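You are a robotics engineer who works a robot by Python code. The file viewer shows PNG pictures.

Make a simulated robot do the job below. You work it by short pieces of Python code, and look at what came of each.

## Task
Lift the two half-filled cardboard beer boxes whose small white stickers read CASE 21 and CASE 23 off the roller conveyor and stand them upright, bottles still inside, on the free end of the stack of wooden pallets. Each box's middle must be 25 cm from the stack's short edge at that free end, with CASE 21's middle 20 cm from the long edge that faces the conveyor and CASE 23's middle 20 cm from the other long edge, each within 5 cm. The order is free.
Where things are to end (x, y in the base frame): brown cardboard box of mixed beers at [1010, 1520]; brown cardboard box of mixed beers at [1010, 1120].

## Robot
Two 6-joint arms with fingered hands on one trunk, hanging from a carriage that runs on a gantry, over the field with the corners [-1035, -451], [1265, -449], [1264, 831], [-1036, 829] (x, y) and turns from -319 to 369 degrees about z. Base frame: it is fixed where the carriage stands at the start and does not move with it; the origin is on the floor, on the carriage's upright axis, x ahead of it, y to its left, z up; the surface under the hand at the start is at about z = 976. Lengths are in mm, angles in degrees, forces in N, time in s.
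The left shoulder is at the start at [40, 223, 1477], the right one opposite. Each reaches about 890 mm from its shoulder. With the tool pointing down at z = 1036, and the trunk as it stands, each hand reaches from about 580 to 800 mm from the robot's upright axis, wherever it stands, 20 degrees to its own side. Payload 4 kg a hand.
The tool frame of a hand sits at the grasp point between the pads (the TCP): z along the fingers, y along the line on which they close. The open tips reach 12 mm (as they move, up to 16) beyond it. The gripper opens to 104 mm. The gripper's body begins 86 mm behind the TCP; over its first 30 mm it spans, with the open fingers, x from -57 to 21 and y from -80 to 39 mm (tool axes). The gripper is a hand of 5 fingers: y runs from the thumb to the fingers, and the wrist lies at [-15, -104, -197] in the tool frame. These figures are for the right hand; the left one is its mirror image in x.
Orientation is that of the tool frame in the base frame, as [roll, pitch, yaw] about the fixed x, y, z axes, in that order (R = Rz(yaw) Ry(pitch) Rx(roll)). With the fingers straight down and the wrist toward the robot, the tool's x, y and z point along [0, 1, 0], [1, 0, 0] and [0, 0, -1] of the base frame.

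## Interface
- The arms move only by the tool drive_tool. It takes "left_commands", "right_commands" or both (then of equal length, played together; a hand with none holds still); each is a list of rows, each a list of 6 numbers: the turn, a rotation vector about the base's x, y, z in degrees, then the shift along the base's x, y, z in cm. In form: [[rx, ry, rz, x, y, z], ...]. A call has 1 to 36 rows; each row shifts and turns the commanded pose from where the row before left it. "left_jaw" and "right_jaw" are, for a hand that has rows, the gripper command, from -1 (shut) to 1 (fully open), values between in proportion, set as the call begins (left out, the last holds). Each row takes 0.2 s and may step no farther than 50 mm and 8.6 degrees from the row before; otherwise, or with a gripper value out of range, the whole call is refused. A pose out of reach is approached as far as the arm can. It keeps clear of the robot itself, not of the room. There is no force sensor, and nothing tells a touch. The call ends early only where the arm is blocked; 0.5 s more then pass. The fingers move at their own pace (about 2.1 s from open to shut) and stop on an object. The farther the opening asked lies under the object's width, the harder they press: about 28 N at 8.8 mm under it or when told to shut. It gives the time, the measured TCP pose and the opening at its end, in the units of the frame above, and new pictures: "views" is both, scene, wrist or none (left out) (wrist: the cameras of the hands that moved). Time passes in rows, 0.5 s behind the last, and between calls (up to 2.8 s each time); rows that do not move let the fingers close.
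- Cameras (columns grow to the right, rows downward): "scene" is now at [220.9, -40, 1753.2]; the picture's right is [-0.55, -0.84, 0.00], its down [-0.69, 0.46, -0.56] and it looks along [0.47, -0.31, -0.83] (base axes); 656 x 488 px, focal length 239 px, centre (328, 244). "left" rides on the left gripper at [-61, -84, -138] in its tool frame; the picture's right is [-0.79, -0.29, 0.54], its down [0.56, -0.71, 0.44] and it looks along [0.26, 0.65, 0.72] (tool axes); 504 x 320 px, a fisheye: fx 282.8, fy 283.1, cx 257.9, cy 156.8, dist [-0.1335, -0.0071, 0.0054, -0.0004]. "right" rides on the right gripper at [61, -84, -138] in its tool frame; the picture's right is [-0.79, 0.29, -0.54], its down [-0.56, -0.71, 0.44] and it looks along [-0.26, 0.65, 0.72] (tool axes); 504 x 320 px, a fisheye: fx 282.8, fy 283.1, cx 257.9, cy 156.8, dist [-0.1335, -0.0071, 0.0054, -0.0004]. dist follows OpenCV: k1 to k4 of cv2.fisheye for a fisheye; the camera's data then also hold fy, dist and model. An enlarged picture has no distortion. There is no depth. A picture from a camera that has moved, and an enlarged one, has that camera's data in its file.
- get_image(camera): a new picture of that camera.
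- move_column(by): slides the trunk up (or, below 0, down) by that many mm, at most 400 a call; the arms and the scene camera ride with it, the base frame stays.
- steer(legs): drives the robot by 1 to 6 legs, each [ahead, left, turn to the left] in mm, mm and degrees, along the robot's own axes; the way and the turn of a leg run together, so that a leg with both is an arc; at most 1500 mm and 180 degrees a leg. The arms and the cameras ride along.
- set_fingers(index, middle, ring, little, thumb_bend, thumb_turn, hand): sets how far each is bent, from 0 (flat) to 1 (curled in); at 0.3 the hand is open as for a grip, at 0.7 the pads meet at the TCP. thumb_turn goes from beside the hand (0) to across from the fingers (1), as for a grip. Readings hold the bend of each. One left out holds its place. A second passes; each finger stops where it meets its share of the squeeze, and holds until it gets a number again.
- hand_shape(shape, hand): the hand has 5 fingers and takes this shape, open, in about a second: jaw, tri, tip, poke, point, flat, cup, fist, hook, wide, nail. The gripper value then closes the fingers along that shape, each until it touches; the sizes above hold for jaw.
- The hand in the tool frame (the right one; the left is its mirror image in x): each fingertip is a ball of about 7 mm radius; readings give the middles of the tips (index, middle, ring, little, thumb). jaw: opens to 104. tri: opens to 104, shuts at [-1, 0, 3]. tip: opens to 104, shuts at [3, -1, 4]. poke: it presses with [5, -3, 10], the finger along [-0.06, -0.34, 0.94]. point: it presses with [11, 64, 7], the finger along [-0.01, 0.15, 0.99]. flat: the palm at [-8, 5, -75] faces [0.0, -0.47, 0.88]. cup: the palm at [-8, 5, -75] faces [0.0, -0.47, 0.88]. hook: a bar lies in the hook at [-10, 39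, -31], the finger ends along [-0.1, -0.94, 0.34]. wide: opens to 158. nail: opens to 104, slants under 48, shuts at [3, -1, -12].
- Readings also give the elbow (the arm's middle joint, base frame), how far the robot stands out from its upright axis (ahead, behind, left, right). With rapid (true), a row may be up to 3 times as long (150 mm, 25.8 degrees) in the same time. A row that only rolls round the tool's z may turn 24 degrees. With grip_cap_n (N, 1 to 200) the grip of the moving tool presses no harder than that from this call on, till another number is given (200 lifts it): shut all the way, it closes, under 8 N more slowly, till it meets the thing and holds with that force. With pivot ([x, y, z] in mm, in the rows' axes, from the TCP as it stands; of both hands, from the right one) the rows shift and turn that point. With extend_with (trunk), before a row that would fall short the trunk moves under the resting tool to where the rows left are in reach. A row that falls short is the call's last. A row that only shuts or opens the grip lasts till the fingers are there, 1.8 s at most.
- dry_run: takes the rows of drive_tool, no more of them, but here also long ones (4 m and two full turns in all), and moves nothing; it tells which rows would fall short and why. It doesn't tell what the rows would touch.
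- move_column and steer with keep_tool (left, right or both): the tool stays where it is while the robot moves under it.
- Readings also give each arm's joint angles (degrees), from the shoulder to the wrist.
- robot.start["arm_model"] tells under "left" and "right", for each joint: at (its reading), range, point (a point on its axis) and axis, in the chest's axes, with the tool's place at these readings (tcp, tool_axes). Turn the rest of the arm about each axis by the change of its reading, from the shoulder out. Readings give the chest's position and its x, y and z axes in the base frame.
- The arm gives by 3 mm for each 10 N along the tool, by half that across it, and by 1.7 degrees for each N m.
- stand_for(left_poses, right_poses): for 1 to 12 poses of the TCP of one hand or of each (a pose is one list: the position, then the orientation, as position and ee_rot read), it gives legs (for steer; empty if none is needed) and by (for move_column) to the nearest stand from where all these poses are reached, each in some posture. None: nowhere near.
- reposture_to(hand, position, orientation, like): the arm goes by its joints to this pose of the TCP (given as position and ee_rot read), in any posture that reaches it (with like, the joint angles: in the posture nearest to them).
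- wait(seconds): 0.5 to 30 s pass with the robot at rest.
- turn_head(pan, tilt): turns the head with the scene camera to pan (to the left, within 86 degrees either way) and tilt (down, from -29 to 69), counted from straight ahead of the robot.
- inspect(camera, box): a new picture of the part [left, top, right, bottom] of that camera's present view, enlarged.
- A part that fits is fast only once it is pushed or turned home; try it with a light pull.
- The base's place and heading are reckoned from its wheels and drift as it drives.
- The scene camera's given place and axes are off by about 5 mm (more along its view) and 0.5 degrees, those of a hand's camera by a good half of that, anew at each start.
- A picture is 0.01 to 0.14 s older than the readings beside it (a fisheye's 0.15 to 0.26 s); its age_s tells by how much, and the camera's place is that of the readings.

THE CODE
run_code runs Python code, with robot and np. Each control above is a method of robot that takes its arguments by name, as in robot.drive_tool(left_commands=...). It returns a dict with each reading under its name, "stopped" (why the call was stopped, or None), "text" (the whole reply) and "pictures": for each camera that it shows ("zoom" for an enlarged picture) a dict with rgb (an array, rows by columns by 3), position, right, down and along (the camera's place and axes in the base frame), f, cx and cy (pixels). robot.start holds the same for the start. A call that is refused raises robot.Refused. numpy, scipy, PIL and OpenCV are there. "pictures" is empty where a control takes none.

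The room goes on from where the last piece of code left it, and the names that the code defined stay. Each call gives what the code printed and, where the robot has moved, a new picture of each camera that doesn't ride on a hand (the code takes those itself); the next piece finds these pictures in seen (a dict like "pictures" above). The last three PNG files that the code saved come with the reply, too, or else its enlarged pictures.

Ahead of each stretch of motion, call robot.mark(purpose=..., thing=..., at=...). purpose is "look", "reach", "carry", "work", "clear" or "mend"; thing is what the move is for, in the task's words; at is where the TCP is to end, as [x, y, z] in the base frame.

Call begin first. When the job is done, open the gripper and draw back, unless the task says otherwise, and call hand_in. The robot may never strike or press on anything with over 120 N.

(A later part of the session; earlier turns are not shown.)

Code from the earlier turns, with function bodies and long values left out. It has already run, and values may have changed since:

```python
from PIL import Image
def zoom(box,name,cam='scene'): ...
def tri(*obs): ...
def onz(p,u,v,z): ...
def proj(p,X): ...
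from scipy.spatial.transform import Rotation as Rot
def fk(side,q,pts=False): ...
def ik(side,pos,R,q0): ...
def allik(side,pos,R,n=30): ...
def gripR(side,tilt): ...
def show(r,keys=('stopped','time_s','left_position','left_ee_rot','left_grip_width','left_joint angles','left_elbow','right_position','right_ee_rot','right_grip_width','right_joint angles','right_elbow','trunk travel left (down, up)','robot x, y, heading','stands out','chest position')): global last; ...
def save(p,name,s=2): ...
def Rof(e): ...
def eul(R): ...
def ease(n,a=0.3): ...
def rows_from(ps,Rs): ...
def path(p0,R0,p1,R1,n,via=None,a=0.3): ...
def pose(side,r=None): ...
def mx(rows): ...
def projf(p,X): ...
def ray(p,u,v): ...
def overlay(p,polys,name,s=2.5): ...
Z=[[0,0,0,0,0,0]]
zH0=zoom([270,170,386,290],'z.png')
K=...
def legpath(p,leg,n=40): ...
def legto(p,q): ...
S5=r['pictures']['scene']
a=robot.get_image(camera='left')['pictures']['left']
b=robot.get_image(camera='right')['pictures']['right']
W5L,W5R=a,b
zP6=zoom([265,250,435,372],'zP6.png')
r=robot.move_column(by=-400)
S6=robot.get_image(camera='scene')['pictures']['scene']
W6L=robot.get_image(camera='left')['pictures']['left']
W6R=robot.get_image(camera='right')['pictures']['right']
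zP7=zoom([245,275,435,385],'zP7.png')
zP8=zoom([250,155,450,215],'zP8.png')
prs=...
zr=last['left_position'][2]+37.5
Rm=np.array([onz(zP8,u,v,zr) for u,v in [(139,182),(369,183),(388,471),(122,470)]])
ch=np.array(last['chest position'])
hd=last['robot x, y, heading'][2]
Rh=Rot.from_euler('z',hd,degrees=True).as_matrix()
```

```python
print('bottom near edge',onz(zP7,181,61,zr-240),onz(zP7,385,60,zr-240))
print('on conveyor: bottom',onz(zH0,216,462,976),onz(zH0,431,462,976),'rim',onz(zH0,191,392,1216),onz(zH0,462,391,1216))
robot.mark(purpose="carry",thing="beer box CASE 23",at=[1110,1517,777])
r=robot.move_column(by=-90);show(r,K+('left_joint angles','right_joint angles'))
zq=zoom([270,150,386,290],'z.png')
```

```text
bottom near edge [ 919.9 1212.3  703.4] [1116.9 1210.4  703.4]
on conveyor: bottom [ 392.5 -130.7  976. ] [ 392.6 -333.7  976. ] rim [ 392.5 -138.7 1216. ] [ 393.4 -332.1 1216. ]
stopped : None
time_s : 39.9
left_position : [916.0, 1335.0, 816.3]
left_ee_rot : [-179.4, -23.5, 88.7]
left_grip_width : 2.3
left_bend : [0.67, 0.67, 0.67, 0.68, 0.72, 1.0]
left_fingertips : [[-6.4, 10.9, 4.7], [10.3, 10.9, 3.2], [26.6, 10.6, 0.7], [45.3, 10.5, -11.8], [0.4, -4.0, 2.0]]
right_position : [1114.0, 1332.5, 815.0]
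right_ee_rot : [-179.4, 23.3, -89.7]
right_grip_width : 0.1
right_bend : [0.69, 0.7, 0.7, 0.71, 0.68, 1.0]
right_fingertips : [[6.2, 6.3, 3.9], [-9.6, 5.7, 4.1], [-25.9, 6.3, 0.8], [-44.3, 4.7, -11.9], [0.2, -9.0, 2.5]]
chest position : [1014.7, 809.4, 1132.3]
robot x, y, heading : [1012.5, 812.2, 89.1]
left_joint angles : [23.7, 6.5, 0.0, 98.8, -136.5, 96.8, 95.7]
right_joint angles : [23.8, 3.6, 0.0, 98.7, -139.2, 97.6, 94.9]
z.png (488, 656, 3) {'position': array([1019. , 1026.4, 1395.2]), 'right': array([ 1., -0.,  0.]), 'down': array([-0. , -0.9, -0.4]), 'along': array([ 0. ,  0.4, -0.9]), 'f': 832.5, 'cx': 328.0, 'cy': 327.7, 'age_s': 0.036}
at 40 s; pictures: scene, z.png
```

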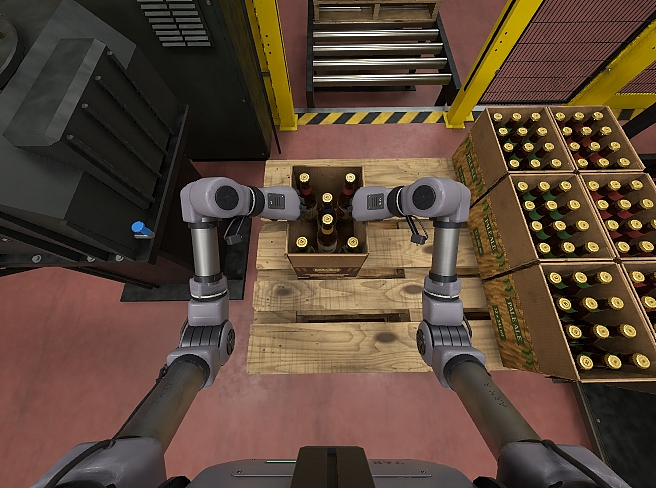

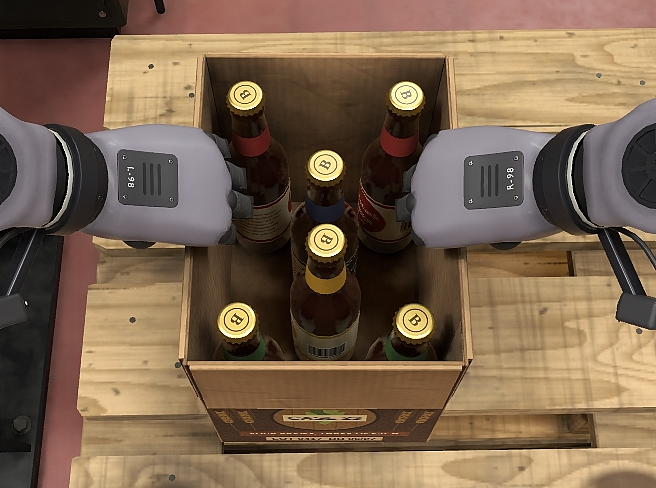

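```python
def both_move(mid1,n,dyaw=0.,via=None,a=0.35):
    pL,RL=pose('left');pR,RR=pose('right');m=(pL+pR)/2;Ry=Rot.from_euler('z',dyaw,degrees=True).as_matrix();out=[]
    for p,R in ((pL,RL),(pR,RR)):
        o=Ry@(p-m);out.append(path(p,R,np.array(mid1)+o,Ry@R,n,via=None if via is None else np.array(via)+o,a=a))
    return out
a,b=both_move([1011,1518,793],12,dyaw=0.9,via=[1011,1490,816])
print(mx(a),mx(b))
d=robot.dry_run(left_commands=a,right_commands=b);print(d['text'])
if d['text'].startswith('every row'):
    r=robot.drive_tool(left_commands=a,right_commands=b,views='wrist');show(r,K+('left_joint angles','right_joint angles'))
    W7L,W7R=r['pictures']['left'],r['pictures']['right']
    Image.fromarray(np.vstack([np.hstack([W6L['rgb'],W6R['rgb']]),np.hstack([W7L['rgb'],W7R['rgb']])])).resize((1512,960),Image.LANCZOS).save('cmp.png')
    zq=zoom([245,105,405,245],'z.png')
```

```text
(np.float64(0.1154), np.float64(31.110807864791937)) (np.float64(0.1154), np.float64(31.711283575408928))
every row is in reach
left fingertips at the last pose, as now bent (base frame): [[924.0, 1518.0, 790.0], [924.0, 1532.0, 797.0], [924.0, 1547.0, 807.0], [924.0, 1558.0, 826.0], [909.0, 1523.0, 795.0]]
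right fingertips at the last pose, as now bent (base frame): [[1104.0, 1518.0, 788.0], [1103.0, 1532.0, 796.0], [1103.0, 1545.0, 805.0], [1104.0, 1556.0, 824.0], [1119.0, 1522.0, 794.0]]
stopped : None
time_s : 42.7
left_position : [912.9, 1513.5, 787.9]
left_ee_rot : [-179.4, -23.2, 89.4]
left_grip_width : 2.3
left_bend : [0.67, 0.67, 0.67, 0.68, 0.72, 1.0]
left_fingertips : [[-5.7, 10.1, 3.3], [10.3, 10.9, 3.2], [26.6, 10.6, 0.7], [45.3, 10.5, -11.8], [0.4, -4.0, 2.0]]
right_position : [1109.6, 1512.1, 787.7]
right_ee_rot : [-179.1, 23.2, -88.5]
right_grip_width : 0.1
right_bend : [0.69, 0.7, 0.7, 0.71, 0.68, 1.0]
right_fingertips : [[6.2, 6.3, 3.9], [-9.6, 5.7, 4.1], [-25.9, 6.3, 0.8], [-44.3, 4.7, -11.9], [0.2, -9.0, 2.5]]
chest position : [1015.2, 808.5, 1134.4]
robot x, y, heading : [1012.5, 812.2, 89.1]
left_joint angles : [52.5, 4.0, 0.0, 41.4, -138.7, 76.1, 75.9]
right_joint angles : [54.4, 1.2, 0.0, 37.8, -140.4, 75.0, 74.4]
z.png (488, 656, 3) {'position': array([1019. , 1025.5, 1394.9]), 'right': array([ 1., -0.,  0.]), 'down': array([-0. , -0.9, -0.4]), 'along': array([ 0. ,  0.4, -0.9]), 'f': 832.5, 'cx': 338.5, 'cy': 484.5, 'age_s': 0.025}
at 43 s; pictures: scene, cmp.png, z.png
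```

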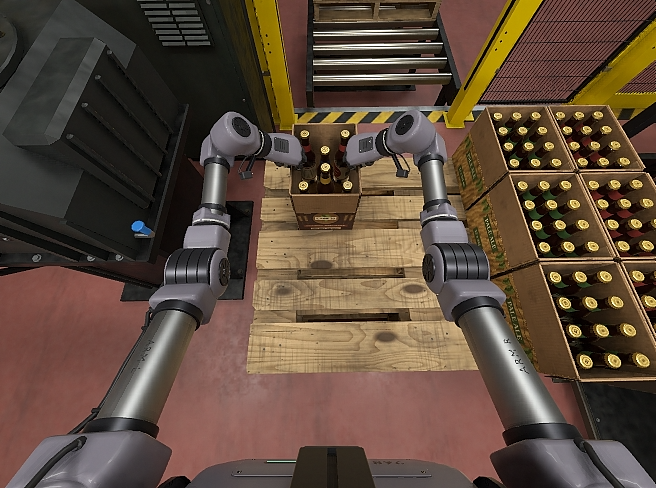

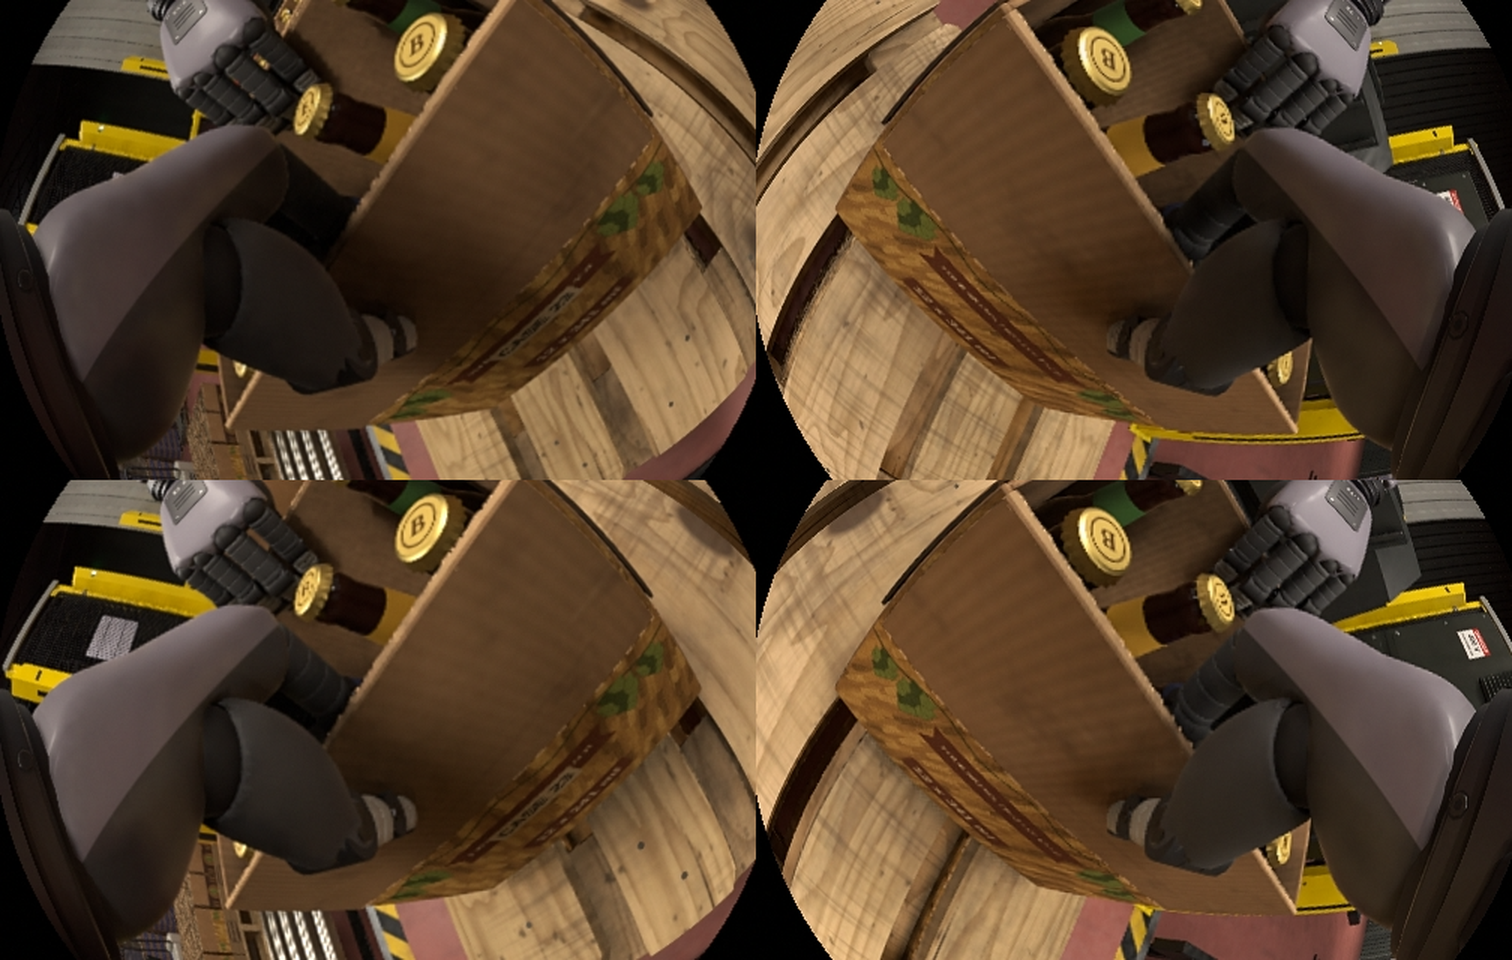

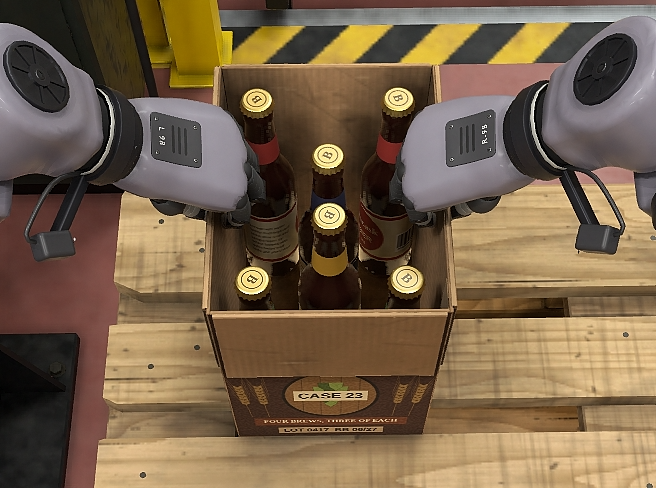

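```python
dn=[[0,0,0,0,y/10,z/10] for y,z in zip((1.5,1.5,1,1,-2,-2.3,-2.3,-1.5),(-3,-3,-2.5,-2,-2.5,-3,-3,-2))]
r=robot.drive_tool(left_commands=dn,right_commands=dn,views='wrist');show(r,K)
W8L,W8R=r['pictures']['left'],r['pictures']['right']
Image.fromarray(np.vstack([np.hstack([W7L['rgb'],W7R['rgb']]),np.hstack([W8L['rgb'],W8R['rgb']])])).resize((1512,960),Image.LANCZOS).save('cmp.png')
zq2=zoom([245,105,405,245],'z.png')
print(robot.dry_run(left_commands=Z,right_commands=Z)['text'])
```

```text
stopped : None
time_s : 44.7
left_position : [910.9, 1516.7, 775.4]
left_ee_rot : [-179.7, -23.9, 89.6]
left_grip_width : 2.3
left_bend : [0.67, 0.67, 0.67, 0.68, 0.72, 1.0]
left_fingertips : [[-5.7, 10.1, 3.3], [10.3, 10.9, 3.2], [26.6, 10.6, 0.7], [45.3, 10.5, -11.8], [-0.4, -5.7, 1.3]]
right_position : [1108.7, 1515.0, 775.9]
right_ee_rot : [-179.2, 23.9, -88.5]
right_grip_width : 0.1
right_bend : [0.7, 0.7, 0.7, 0.71, 0.68, 1.0]
right_fingertips : [[6.2, 6.3, 3.9], [-9.6, 5.7, 4.1], [-25.9, 6.3, 0.8], [-44.3, 4.7, -11.9], [0.2, -9.0, 2.5]]
chest position : [1015.2, 809.3, 1132.9]
robot x, y, heading : [1012.5, 812.2, 89.1]
z.png (488, 656, 3) {'position': array([1018.6, 1026.5, 1395.4]), 'right': array([ 1., -0., -0.]), 'down': array([-0. , -0.9, -0.4]), 'along': array([ 0. ,  0.4, -0.9]), 'f': 832.5, 'cx': 338.5, 'cy': 484.5, 'age_s': 0.048}
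every row is in reach
left fingertips at the last pose, as now bent (base frame): [[923.0, 1515.0, 769.0], [924.0, 1529.0, 776.0], [924.0, 1544.0, 786.0], [924.0, 1555.0, 805.0], [908.0, 1519.0, 774.0]]
right fingertips at the last pose, as now bent (base frame): [[1104.0, 1515.0, 767.0], [1103.0, 1529.0, 775.0], [1103.0, 1542.0, 784.0], [1104.0, 1553.0, 803.0], [1119.0, 1519.0, 773.0]]
at 45 s; pictures: scene, cmp.png, z.png
```

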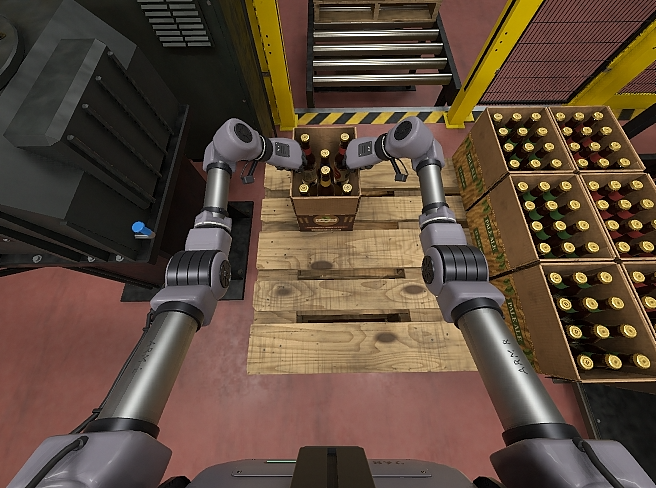

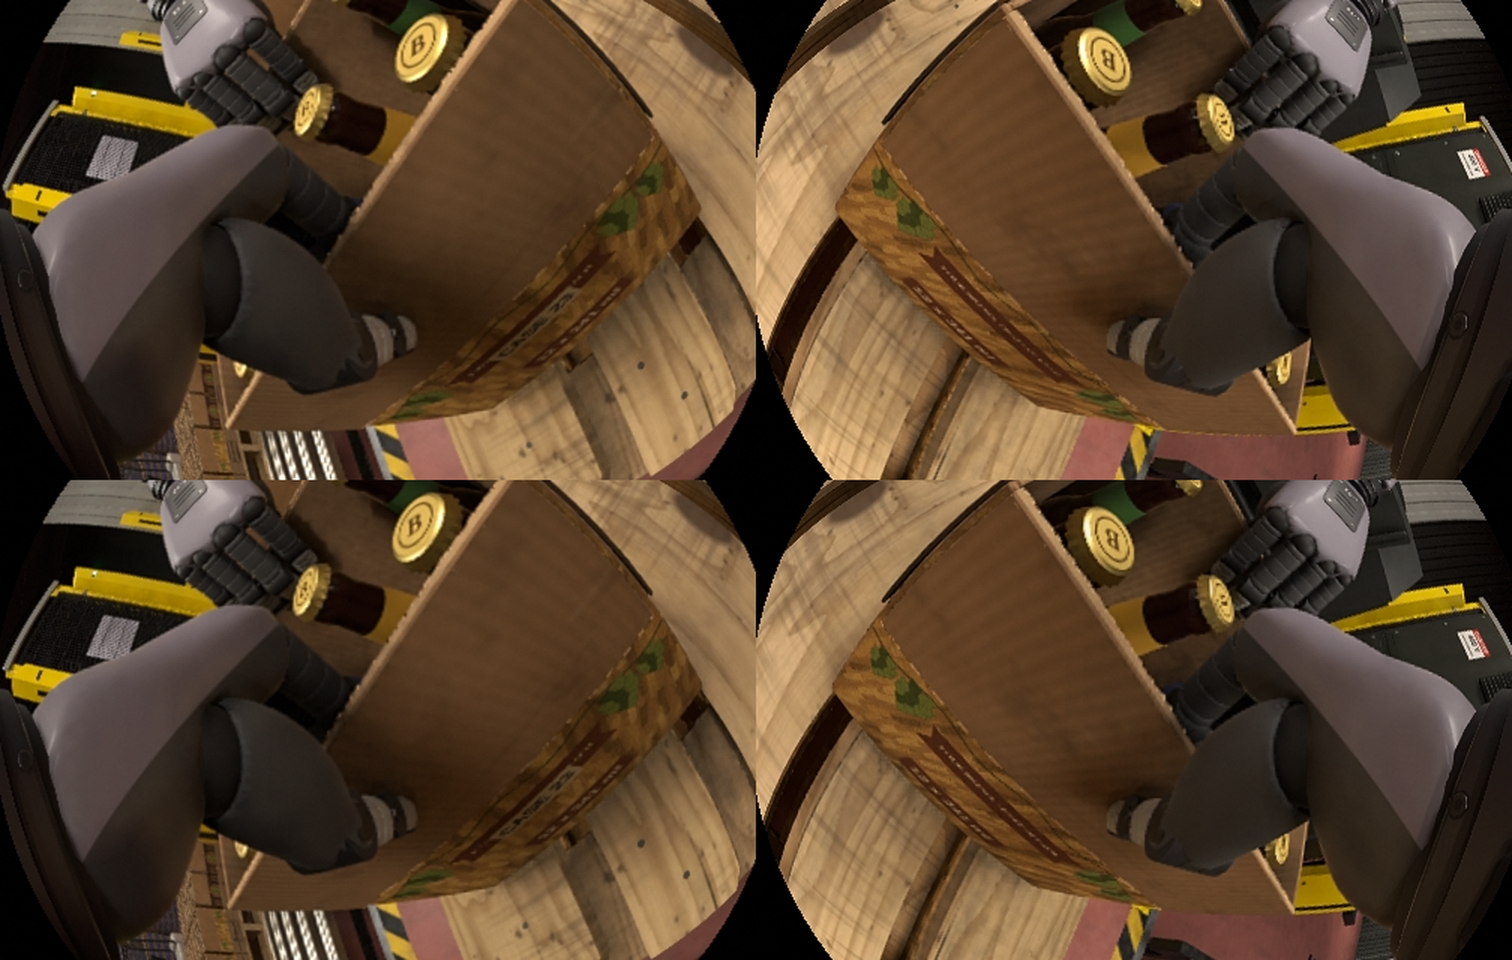

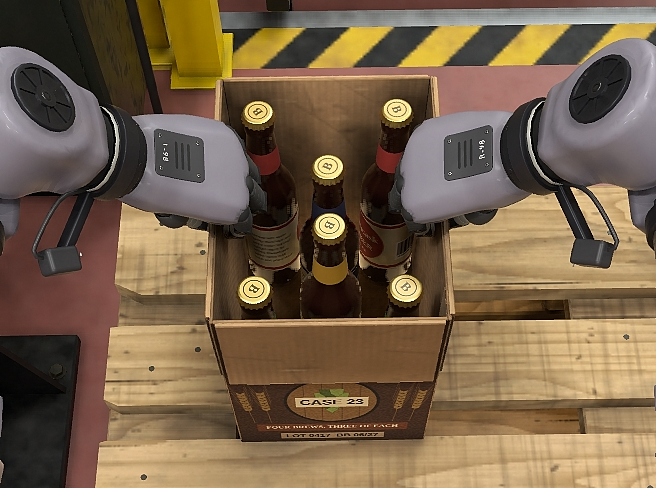

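```python
for d_,dz in ((580,-225),(600,-225),(600,-250),(600,-355)):
    q,e=ik('right',np.array([d_,-98,dz]),gripR('right',25),[30,3,0,80,-137,95,95]);print(d_,dz,q,round(e,2),fk('right',q,True)[2][3])
def robpose(side,d,z,tilt=25,half=98.3,r=None):
    r=r or last;x,y,h=r['robot x, y, heading'];c=r['chest position'];Rh=Rot.from_euler('z',h,degrees=True).as_matrix()
    return np.array([c[0],c[1],0])+Rh@np.array([d,half if side=='left' else -half,z]),Rh@gripR(side,tilt)
rows={}
for side in ('left','right'):
    p,R=pose(side);p1,R1=robpose(side,600,885)
    rows[side]=Z+path(p,R,p1,R1,10,via=[p[0],p[1],900],a=0.35)
print(np.cumsum(np.array(rows['left'])[:,3:],0)*10)
d=robot.dry_run(left_commands=rows['left'],right_commands=rows['right']);print(d['text'])
if d['text'].startswith('every row'):
    robot.mark(purpose="clear",thing="beer box CASE 23",at=p1.round().tolist())
    r=robot.drive_tool(left_commands=rows['left'],right_commands=rows['right'],left_jaw=0.0,right_jaw=0.0);show(r)
    zq3=zoom([245,105,405,245],'z.png')
```

```text
580 -225 [  39.3    4.5    0.    91.2 -137.5  102.2   99.5] 0.0 [ 280.6 -249.8 -246.5]
600 -225 [  41.8    4.2    0.    86.1 -138.2  100.4   97.6] 0.0 [ 291.1 -248.2 -235.9]
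600 -250 [  39.2    4.2    0.    85.5 -138.5   97.9   95.6] 0.0 [ 280.3 -248.1 -246.9]
600 -355 [  30.6    3.9    0.    78.8 -139.    86.    86.1] 0.0 [ 241.  -246.2 -280.1]
[[   0.     0.     0. ]
 [   0.    -0.     2.5]
 [   0.1   -0.5   16.9]
 [   0.6   -4.    43.1]
 [   1.9  -12.7   69.6]
 [   3.9  -26.5   89.7]
 [   6.6  -45.3  103.3]
 [  10.   -68.9  110.2]
 [  13.3  -91.6  111. ]
 [  15.1 -103.9  109.9]
 [  15.4 -105.9  109.6]]
every row is in reach
left fingertips at the last pose, as now bent (base frame): [[938.0, 1409.0, 879.0], [939.0, 1423.0, 886.0], [939.0, 1437.0, 896.0], [939.0, 1448.0, 915.0], [923.0, 1414.0, 883.0]]
right fingertips at the last pose, as now bent (base frame): [[1118.0, 1408.0, 877.0], [1118.0, 1422.0, 884.0], [1119.0, 1435.0, 894.0], [1120.0, 1445.0, 913.0], [1133.0, 1411.0, 882.0]]
stopped : None
time_s : 49.0
left_position : [927.6, 1412.1, 887.0]
left_ee_rot : [-179.8, -25.1, 89.5]
left_grip_width : 50.2
left_joint angles : [39.3, 4.0, 0.0, 85.7, -139.0, 98.0, 95.9]
left_elbow : [774.0, 1093.6, 885.8]
right_position : [1124.2, 1411.7, 885.0]
right_ee_rot : [179.8, 25.2, -91.1]
right_grip_width : 51.2
right_joint angles : [39.2, 4.4, 0.0, 85.2, -138.3, 97.3, 95.4]
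right_elbow : [1266.9, 1088.5, 887.5]
trunk travel left (down, up) : [-307.0, 493.0]
robot x, y, heading : [1012.5, 812.2, 89.1]
stands out : [652.0, 94.0, 302.0, 305.0]
chest position : [1014.7, 809.8, 1134.5]
z.png (488, 656, 3) {'position': array([1019.1, 1027.9, 1395.6]), 'right': array([ 1., -0.,  0.]), 'down': array([-0. , -0.9, -0.4]), 'along': array([ 0. ,  0.4, -0.9]), 'f': 832.5, 'cx': 338.5, 'cy': 484.5, 'age_s': 0.031}
at 49 s; pictures: scene, z.png
```

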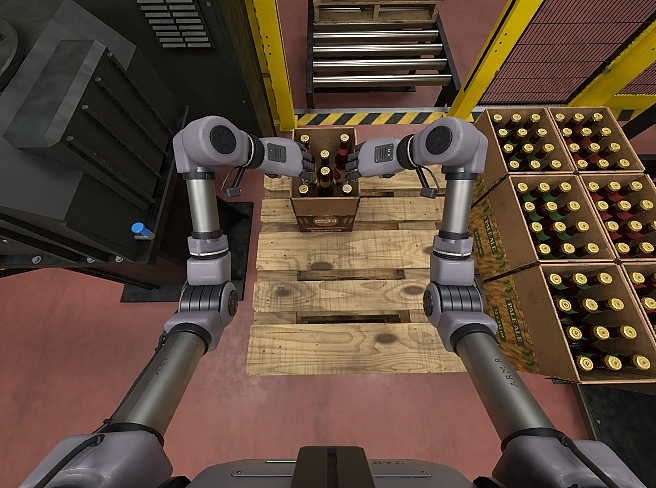

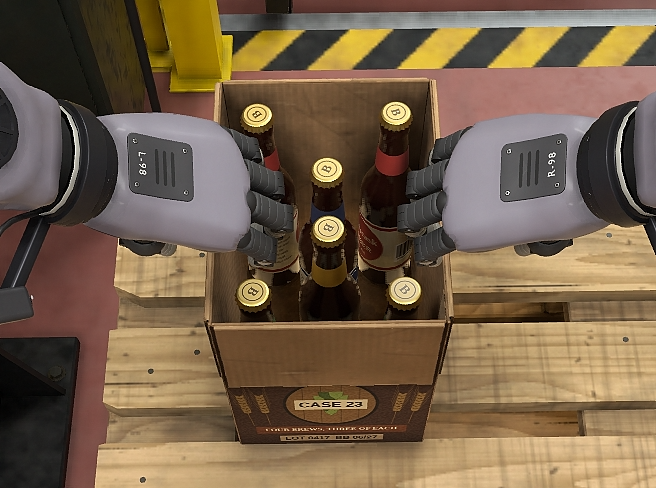

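```python
rim23=np.array([onz(zq3,u,v,816) for u,v in [(220,83),(433,80),(447,321),(211,323)]]);print(rim23,rim23.mean(0))
print('bottom',onz(zq3,242,443,576),onz(zq3,423,441,576),'short edge',onz(zq3,97,470,576),onz(zq3,108,350,576),onz(zq3,117,270,576))
p0=np.array(last['robot x, y, heading']);goal=[406,-229,0]
leg=legto(p0,goal);P=legpath(p0,leg);print(leg)
for nm,c in (('right elbow',(280,-250)),('left elbow',(280,250)),('right wrist',(530,-204)),('trunk',(0,0))):
    W=np.array([[x+np.cos(np.radians(h))*c[0]-np.sin(np.radians(h))*c[1],y+np.sin(np.radians(h))*c[0]+np.cos(np.radians(h))*c[1]] for x,y,h in P])
    g=[np.hypot(max(878-w[0],0,w[0]-1145),max(-335-w[1],0,w[1]+128)) for w in W];print(nm,round(min(g)),W[::8].round().tolist())
robot.mark(purpose="reach",thing="beer box CASE 21",at=[1006,-327,1178])
r=robot.move_column(by=400);show(r,('stopped','left_position','right_position','left_elbow','right_elbow','chest position'))
zq4=zoom([255,170,440,372],'z.png')
```

```text
[[ 919.2 1651.4  816. ]
 [1115.3 1652.2  816. ]
 [1112.2 1394.2  816. ]
 [ 921.4 1395.1  816. ]] [1017.  1523.2  816. ]
bottom [ 920.5 1396.5  576. ] [1115.6 1396.   576. ] short edge [ 767.2 1367.3  576. ] [ 766.3 1513.5  576. ] [ 767.6 1621.   576. ]
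[-1288.6, -350.8, -89.1]
right elbow 0 [[1267.0, 1088.0], [1365.0, 723.0], [1344.0, 345.0], [1206.0, -7.0], [964.0, -298.0]]
left elbow 240 [[767.0, 1096.0], [893.0, 887.0], [947.0, 649.0], [924.0, 406.0], [826.0, 183.0]]
right wrist 0 [[1225.0, 1339.0], [1404.0, 974.0], [1460.0, 572.0], [1386.0, 172.0], [1191.0, -185.0]]
trunk 150 [[1012.0, 812.0], [1037.0, 541.0], [975.0, 275.0], [833.0, 42.0], [626.0, -135.0]]
stopped : None
left_position : [927.7, 1411.9, 1286.1]
right_position : [1123.1, 1411.3, 1283.3]
left_elbow : [773.2, 1095.1, 1286.5]
right_elbow : [1269.4, 1086.6, 1285.0]
chest position : [1015.4, 811.9, 1531.5]
z.png (488, 656, 3) {'position': array([1019. , 1027.8, 1793.2]), 'right': array([ 1., -0.,  0.]), 'down': array([-0. , -0.9, -0.4]), 'along': array([ 0. ,  0.4, -0.9]), 'f': 577.0, 'cx': 280.9, 'cy': 178.8, 'age_s': 0.036}
at 54 s; pictures: scene, z.png
```

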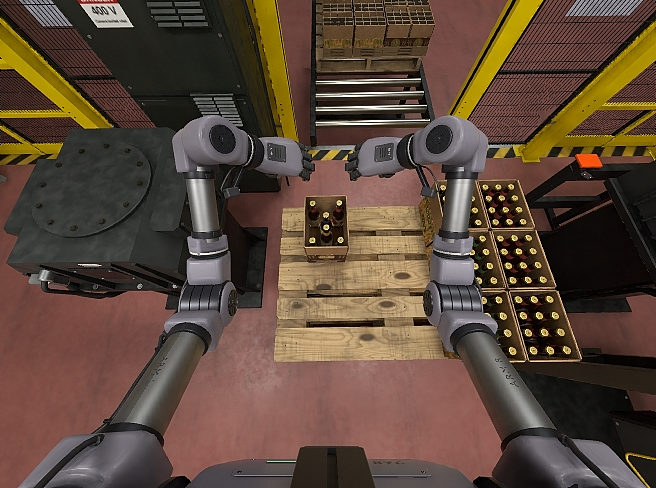

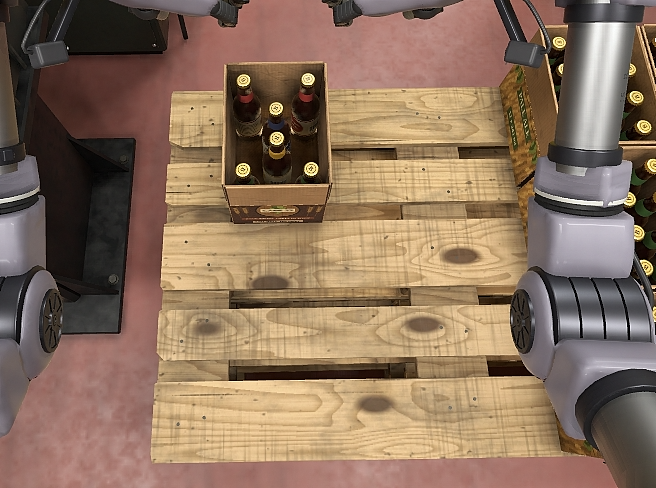

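```python
p0=np.array(last['robot x, y, heading'])
def gaps(P,pts):
    out={}
    for nm,c in pts.items():
        h=np.radians(P[:,2]);W=np.c_[P[:,0]+np.cos(h)*c[0]-np.sin(h)*c[1],P[:,1]+np.sin(h)*c[0]+np.cos(h)*c[1]]
        out[nm]=round(min(np.hypot(max(878-w[0],0,w[0]-1145),max(-335-w[1],0,w[1]+128)) for w in W))
    return out
pts={'relbow':(280,-250),'rfore':(340,-240),'lelbow':(280,250),'box far right':(735,-100),'box near right':(470,-100)}
for mid in ([520,130,25],[480,130,20],[450,130,15],[520,200,30]):
    l1=legto(p0,mid);l2=legto(np.array(mid),goal);P=np.vstack([legpath(p0,l1),legpath(mid,l2)]);print(mid,l1,l2,gaps(P,pts),P[:,1].max(),P[:,0].max())
mid=[480,130,20]
l1=legto(p0,mid);l2=legto(np.array(mid),goal)
r=robot.steer(legs=[l1,l2]);show(r)
S9=r['pictures']['scene']
WL=robot.get_image(camera='left')['pictures']['left'];WR=robot.get_image(camera='right')['pictures']['right']
save(WL,'wl.png',2.5);save(WR,'wr.png',2.5)
z9=zoom([255,140,401,270],'z.png')
```

```text
[520, 130, 25] [-885.8, 44.5, -64.1] [-190.5, -328.4, -25.0] {'relbow': 30, 'rfore': 0, 'lelbow': 243, 'box far right': 0, 'box near right': 0} 812.2 1012.5
[480, 130, 20] [-919.3, 40.5, -69.1] [-135.9, -342.4, -20.0] {'relbow': 68, 'rfore': 18, 'lelbow': 243, 'box far right': 0, 'box near right': 0} 812.2 1012.5
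[450, 130, 15] [-948.6, 25.8, -74.1] [-90.7, -351.2, -15.0] {'relbow': 102, 'rfore': 49, 'lelbow': 243, 'box far right': 0, 'box near right': 0} 812.2 1012.5
[520, 200, 30] [-812.9, 119.5, -59.1] [-223.7, -389.3, -30.0] {'relbow': 31, 'rfore': 0, 'lelbow': 243, 'box far right': 0, 'box near right': 0} 812.2 1012.5
stopped : None
time_s : 61.2
left_position : [1013.3, -132.9, 1285.7]
left_ee_rot : [-179.8, -25.4, 0.4]
left_grip_width : 50.2
left_joint angles : [39.4, 4.0, 0.0, 85.9, -138.9, 97.9, 95.8]
left_elbow : [694.6, 13.4, 1283.2]
right_position : [1014.9, -330.7, 1284.3]
right_ee_rot : [179.8, 25.3, 179.9]
right_grip_width : 51.2
right_joint angles : [39.5, 4.4, 0.0, 85.2, -138.2, 97.5, 95.6]
right_elbow : [693.6, -482.0, 1284.8]
trunk travel left (down, up) : [-704.0, 96.0]
robot x, y, heading : [413.7, -234.7, -0.3]
stands out : [652.0, 94.0, 302.0, 305.0]
chest position : [412.6, -233.0, 1531.4]
z.png (488, 656, 3) {'position': array([ 629.7, -232.5, 1793.3]), 'right': array([ 0., -1.,  0.]), 'down': array([-0.9, -0. , -0.4]), 'along': array([ 0.4,  0. , -0.9]), 'f': 896.5, 'cx': 328.0, 'cy': 390.4, 'age_s': 0.039}
at 61 s; pictures: scene, wl.png, wr.png, z.png
```

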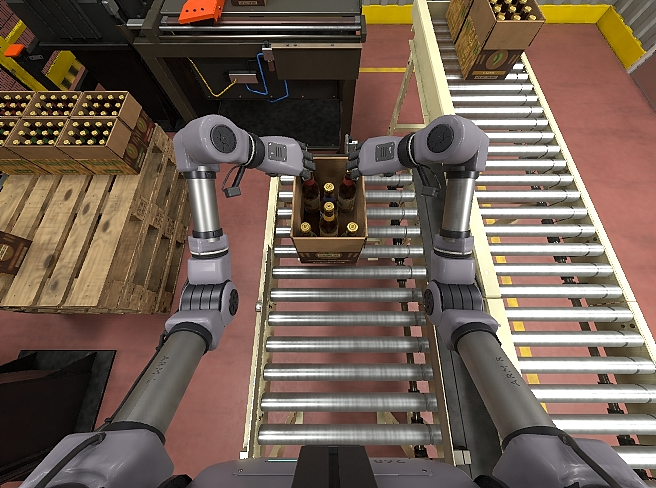

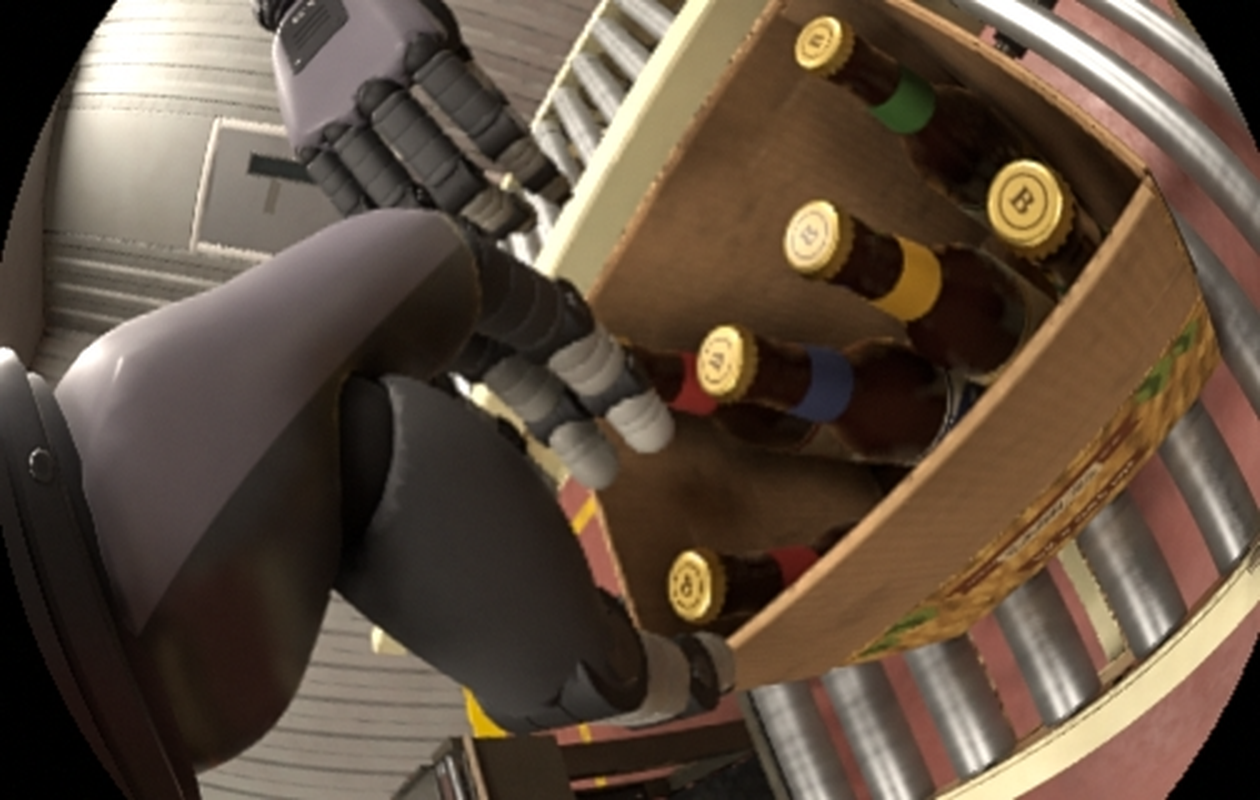

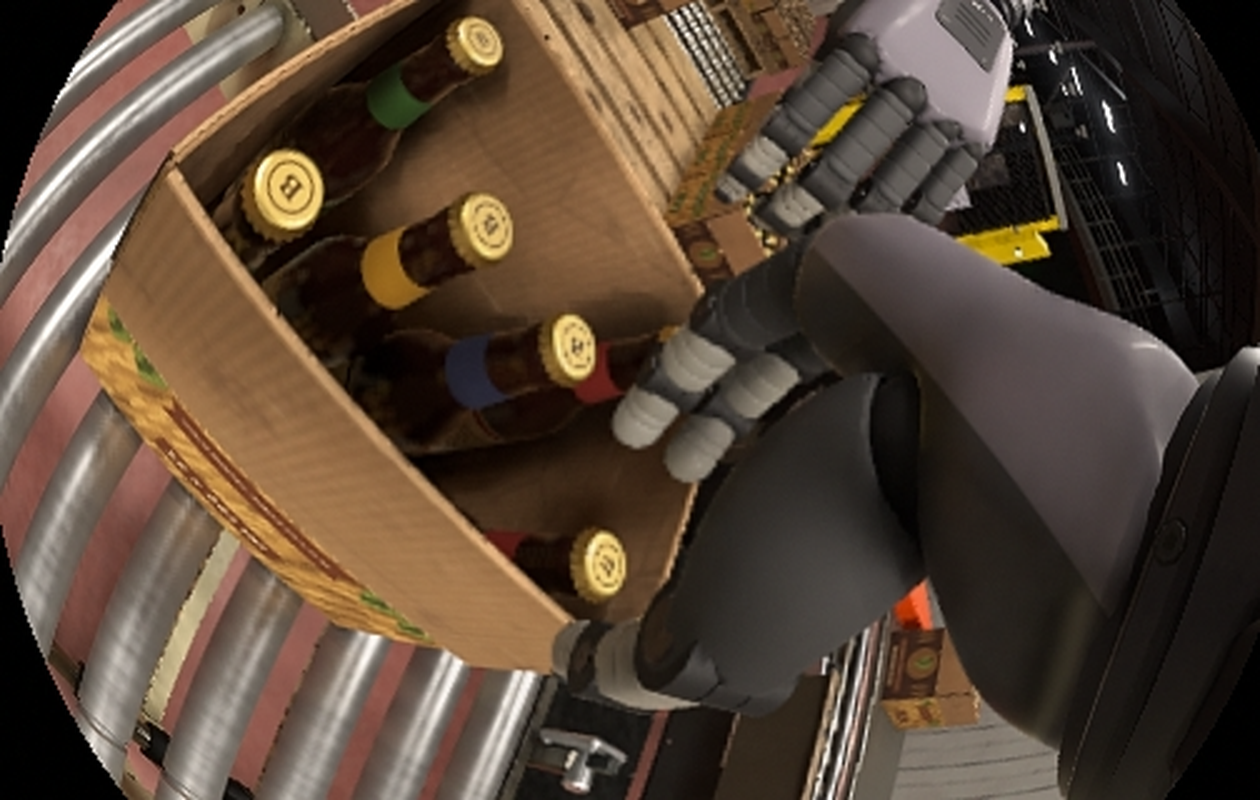

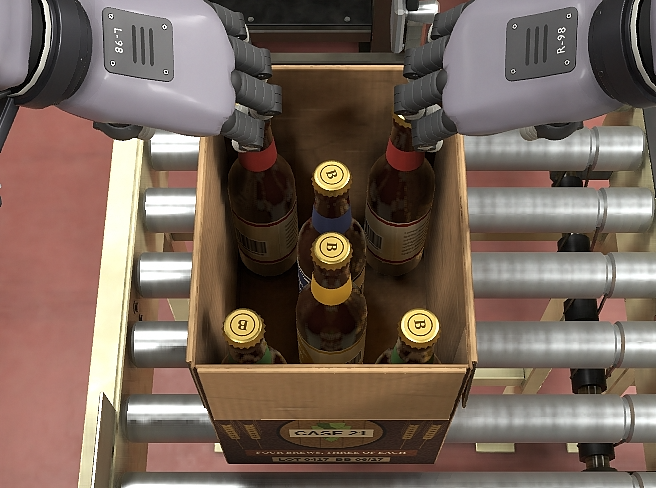

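```python
s=2.5;C=[]
for a,b in [((1025,203),(479,43)),((821,45),(287,187)),((812,236),(487,227)),((721,361),(573,348))]:
    x=tri((WL,a[0]/s,a[1]/s),(WR,b[0]/s,b[1]/s));print(x);C.append(x[0])
print('far caps',onz(WL,692/s,585/s,1210),onz(WR,604/s,565/s,1210))
print('middle',(C[2]+C[3])/2)
z=1216
print('left wall',[onz(WL,u/s,v/s,z) for u,v in [(1143,188),(945,447),(738,640)]],'from right',[onz(WR,u/s,v/s,z) for u,v in [(540,38),(680,253)]])
print('right wall',[onz(WR,u/s,v/s,z) for u,v in [(175,175),(380,440),(565,618)]],'from left',[onz(WL,u/s,v/s,z) for u,v in [(755,35),(605,265)]])
print('scene',[onz(z9,u,v,z) for u,v in [(194,367),(471,366),(275,67),(400,67)]])
```

```text
(array([ 901. , -166.3, 1209.7]), [2.9, 2.9])
(array([ 900.9, -291.8, 1210.9]), [1.6, 1.6])
(array([ 964. , -230.8, 1210.7]), [1.6, 1.6])
(array([1027.2, -230.6, 1210. ]), [0.5, 0.5])
far caps [1089.1 -165.5 1210. ] [1090.3 -292.2 1210. ]
middle [ 995.6 -230.7 1210.3]
left wall [array([ 866.9, -132.4, 1216. ]), array([ 965.2, -131.1, 1216. ]), array([1070.1, -129.9, 1216. ])] from right [array([ 918.5, -132.1, 1216. ]), array([1054.9, -128.8, 1216. ])]
right wall [array([ 873.8, -325. , 1216. ]), array([ 976.5, -325.9, 1216. ]), array([1074.3, -326.3, 1216. ])] from left [array([ 913.1, -332.1, 1216. ]), array([1059.1, -335.8, 1216. ])]
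scene [array([ 871.7, -138.6, 1216. ]), array([ 872.9, -332. , 1216. ]), array([1133.3, -189. , 1216. ]), array([1133.5, -289.5, 1216. ])]
at 61 s; pictures: none, as the robot has not moved
```

```python
GL=np.array([993,-132.8,1177.]);GR=np.array([993,-328.8,1177.])
robot.mark(purpose="reach",thing="beer box CASE 21",at=GR.tolist())
pL,RL=pose('left');pR,RR=pose('right')
a=path(pL,RL,GL,gripR('left',25),7,via=[GL[0],GL[1],1250]);b=path(pR,RR,GR,gripR('right',25),7,via=[GR[0],GR[1],1250])
d=robot.dry_run(left_commands=a,right_commands=b);print(d['text'])
if d['text'].startswith('every row'):
    r=robot.drive_tool(left_commands=a,right_commands=b,views='wrist');show(r)
    Image.fromarray(np.hstack([r['pictures']['left']['rgb'],r['pictures']['right']['rgb']])).resize((1512,480),Image.LANCZOS).save('cmp.png')
    zoom([255,140,401,270],'z.png')
```

```text
every row is in reach
left fingertips at the last pose, as now bent (base frame): [[987.0, -168.0, 1169.0], [1004.0, -168.0, 1177.0], [1020.0, -168.0, 1188.0], [1033.0, -168.0, 1209.0], [995.0, -102.0, 1174.0]]
right fingertips at the last pose, as now bent (base frame): [[987.0, -296.0, 1169.0], [1004.0, -296.0, 1177.0], [1019.0, -296.0, 1189.0], [1033.0, -297.0, 1209.0], [994.0, -363.0, 1174.0]]
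stopped : None
time_s : 63.1
left_position : [992.9, -135.6, 1176.2]
left_ee_rot : [-179.8, -25.1, -0.3]
left_grip_width : 50.2
left_joint angles : [27.7, 4.0, 0.0, 83.7, -139.0, 87.5, 87.3]
left_elbow : [637.2, 11.8, 1241.8]
right_position : [992.3, -328.9, 1176.5]
right_ee_rot : [179.8, 25.3, 179.9]
right_grip_width : 51.2
right_joint angles : [27.2, 4.1, 0.0, 84.2, -138.8, 87.0, 87.5]
right_elbow : [635.3, -476.6, 1240.5]
trunk travel left (down, up) : [-704.0, 96.0]
robot x, y, heading : [413.5, -235.1, -0.4]
stands out : [631.0, 94.0, 303.0, 303.0]
chest position : [412.4, -233.4, 1531.4]
z.png (488, 656, 3) {'position': array([ 629.5, -233. , 1793.3]), 'right': array([ 0., -1.,  0.]), 'down': array([-0.9, -0. , -0.4]), 'along': array([ 0.4,  0. , -0.9]), 'f': 896.5, 'cx': 328.0, 'cy': 390.4, 'age_s': 0.042}
at 63 s; pictures: scene, cmp.png, z.png
```

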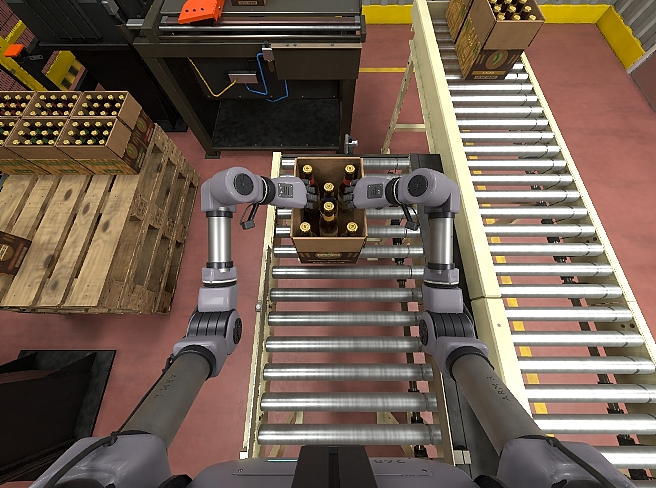

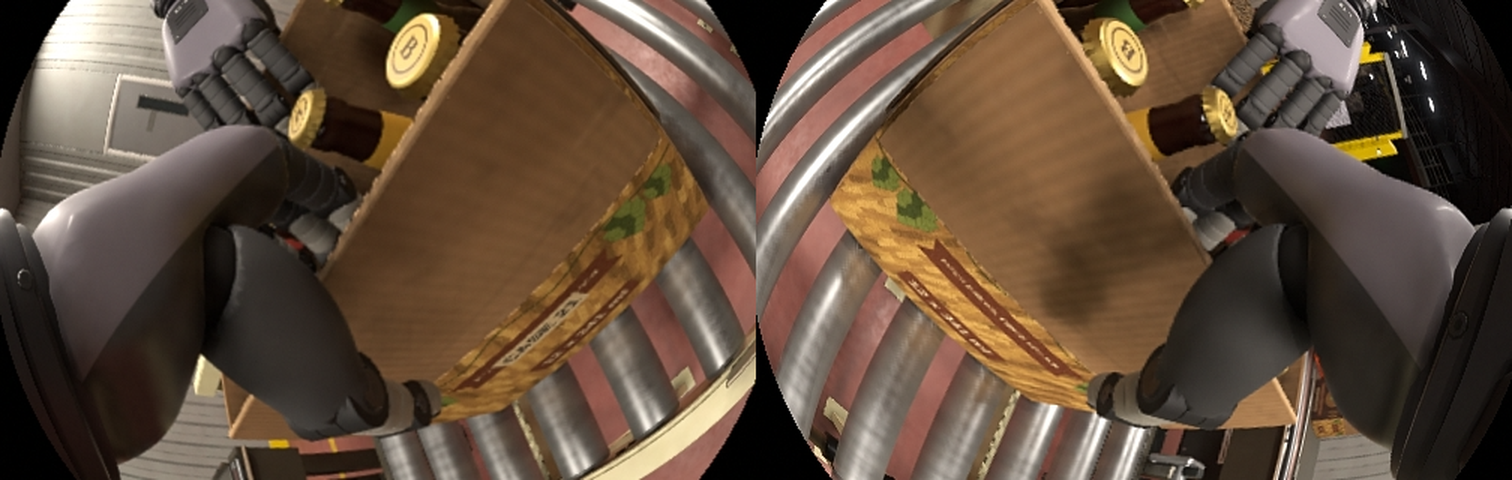

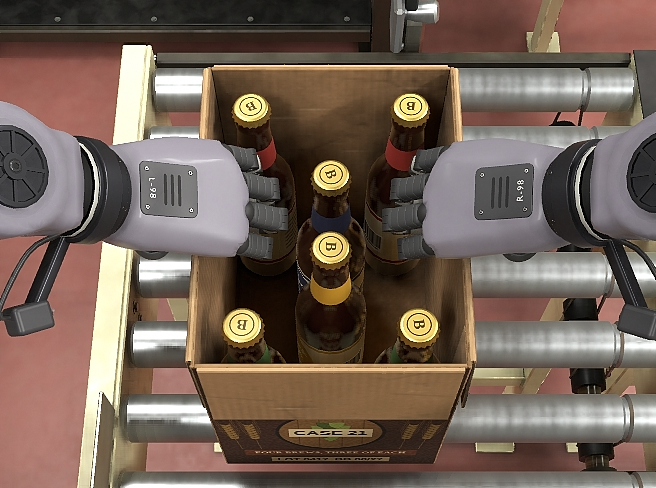

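```python
r=robot.drive_tool(left_commands=Z,right_commands=Z,left_jaw=-1,right_jaw=-1,views='wrist');show(r,K)
H0L,H0R=r['pictures']['left'],r['pictures']['right']
ok=all(r[s_+'_grip_width']<6 for s_ in('left','right')) and not r['stopped']
if ok:
    robot.mark(purpose="carry",thing="beer box CASE 21",at=[1108,1117,777])
    zs=(0.2,0.4,0.7,1.2,1.8,2.3,2.4,2.1,1.5,0.7,0.2)
    up=[[0,0,0,0,0,z] for z in zs]
    d=robot.dry_run(left_commands=up,right_commands=up);print(d['text'])
    if d['text'].startswith('every row'):
        r=robot.drive_tool(left_commands=up,right_commands=up,views='wrist');show(r,K+('left_joint angles','right_joint angles','right_elbow'))
        H2L,H2R=r['pictures']['left'],r['pictures']['right']
        Image.fromarray(np.vstack([np.hstack([H0L['rgb'],H0R['rgb']]),np.hstack([H2L['rgb'],H2R['rgb']])])).resize((1512,960),Image.LANCZOS).save('cmp.png')
        zoom([245,95,411,255],'z.png')
```

```text
stopped : None
time_s : 65.8
left_position : [992.8, -135.5, 1176.2]
left_ee_rot : [-179.6, -25.1, -0.7]
left_grip_width : 0.2
left_bend : [0.71, 0.71, 0.71, 0.71, 0.67, 1.0]
left_fingertips : [[-6.0, 3.4, 3.8], [9.9, 4.0, 4.5], [26.2, 4.3, 0.9], [44.8, 3.4, -12.4], [1.6, -10.2, 2.5]]
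right_position : [992.9, -329.3, 1174.9]
right_ee_rot : [179.9, 25.3, -179.9]
right_grip_width : 3.3
right_bend : [0.7, 0.69, 0.69, 0.7, 0.69, 1.0]
right_fingertips : [[5.9, 8.6, 3.7], [-9.2, 9.2, 3.4], [-26.2, 9.2, -0.4], [-45.1, 9.3, -12.1], [-0.2, -5.8, 2.9]]
chest position : [412.4, -233.1, 1531.4]
robot x, y, heading : [413.5, -235.1, -0.4]
every row is in reach
left fingertips at the last pose, as now bent (base frame): [[990.0, -139.0, 1306.0], [1004.0, -139.0, 1312.0], [1017.0, -139.0, 1322.0], [1028.0, -139.0, 1341.0], [996.0, -124.0, 1309.0]]
right fingertips at the last pose, as now bent (base frame): [[989.0, -321.0, 1305.0], [1003.0, -320.0, 1313.0], [1018.0, -320.0, 1323.0], [1029.0, -321.0, 1341.0], [994.0, -335.0, 1310.0]]
stopped : None
time_s : 68.3
left_position : [990.8, -137.0, 1306.4]
left_ee_rot : [-179.8, -24.4, -0.7]
left_grip_width : 0.2
left_bend : [0.7, 0.71, 0.7, 0.71, 0.67, 1.0]
left_fingertips : [[-6.0, 3.4, 3.8], [9.5, 5.6, 4.4], [26.2, 4.3, 0.9], [43.6, 4.0, -10.7], [0.1, -11.5, 2.6]]
right_position : [988.9, -330.2, 1306.6]
right_ee_rot : [-179.7, 24.3, -179.8]
right_grip_width : 2.7
right_bend : [0.69, 0.69, 0.68, 0.69, 0.69, 1.0]
right_fingertips : [[6.4, 8.9, 4.0], [-9.2, 9.2, 3.4], [-27.2, 10.6, -0.1], [-45.1, 9.3, -12.1], [-0.2, -5.8, 2.9]]
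chest position : [410.6, -232.9, 1531.0]
robot x, y, heading : [413.5, -235.1, -0.4]
left_joint angles : [39.8, 4.3, 0.0, 90.7, -137.5, 103.0, 99.3]
right_joint angles : [39.7, 4.2, 0.0, 91.2, -137.9, 103.0, 99.9]
right_elbow : [694.8, -479.9, 1284.6]
z.png (488, 656, 3) {'position': array([ 628.5, -233. , 1792.7]), 'right': array([ 0., -1.,  0.]), 'down': array([-0.9, -0. , -0.4]), 'along': array([ 0.4,  0. , -0.9]), 'f': 728.4, 'cx': 328.0, 'cy': 454.4, 'age_s': 0.038}
at 68 s; pictures: scene, cmp.png, z.png
```

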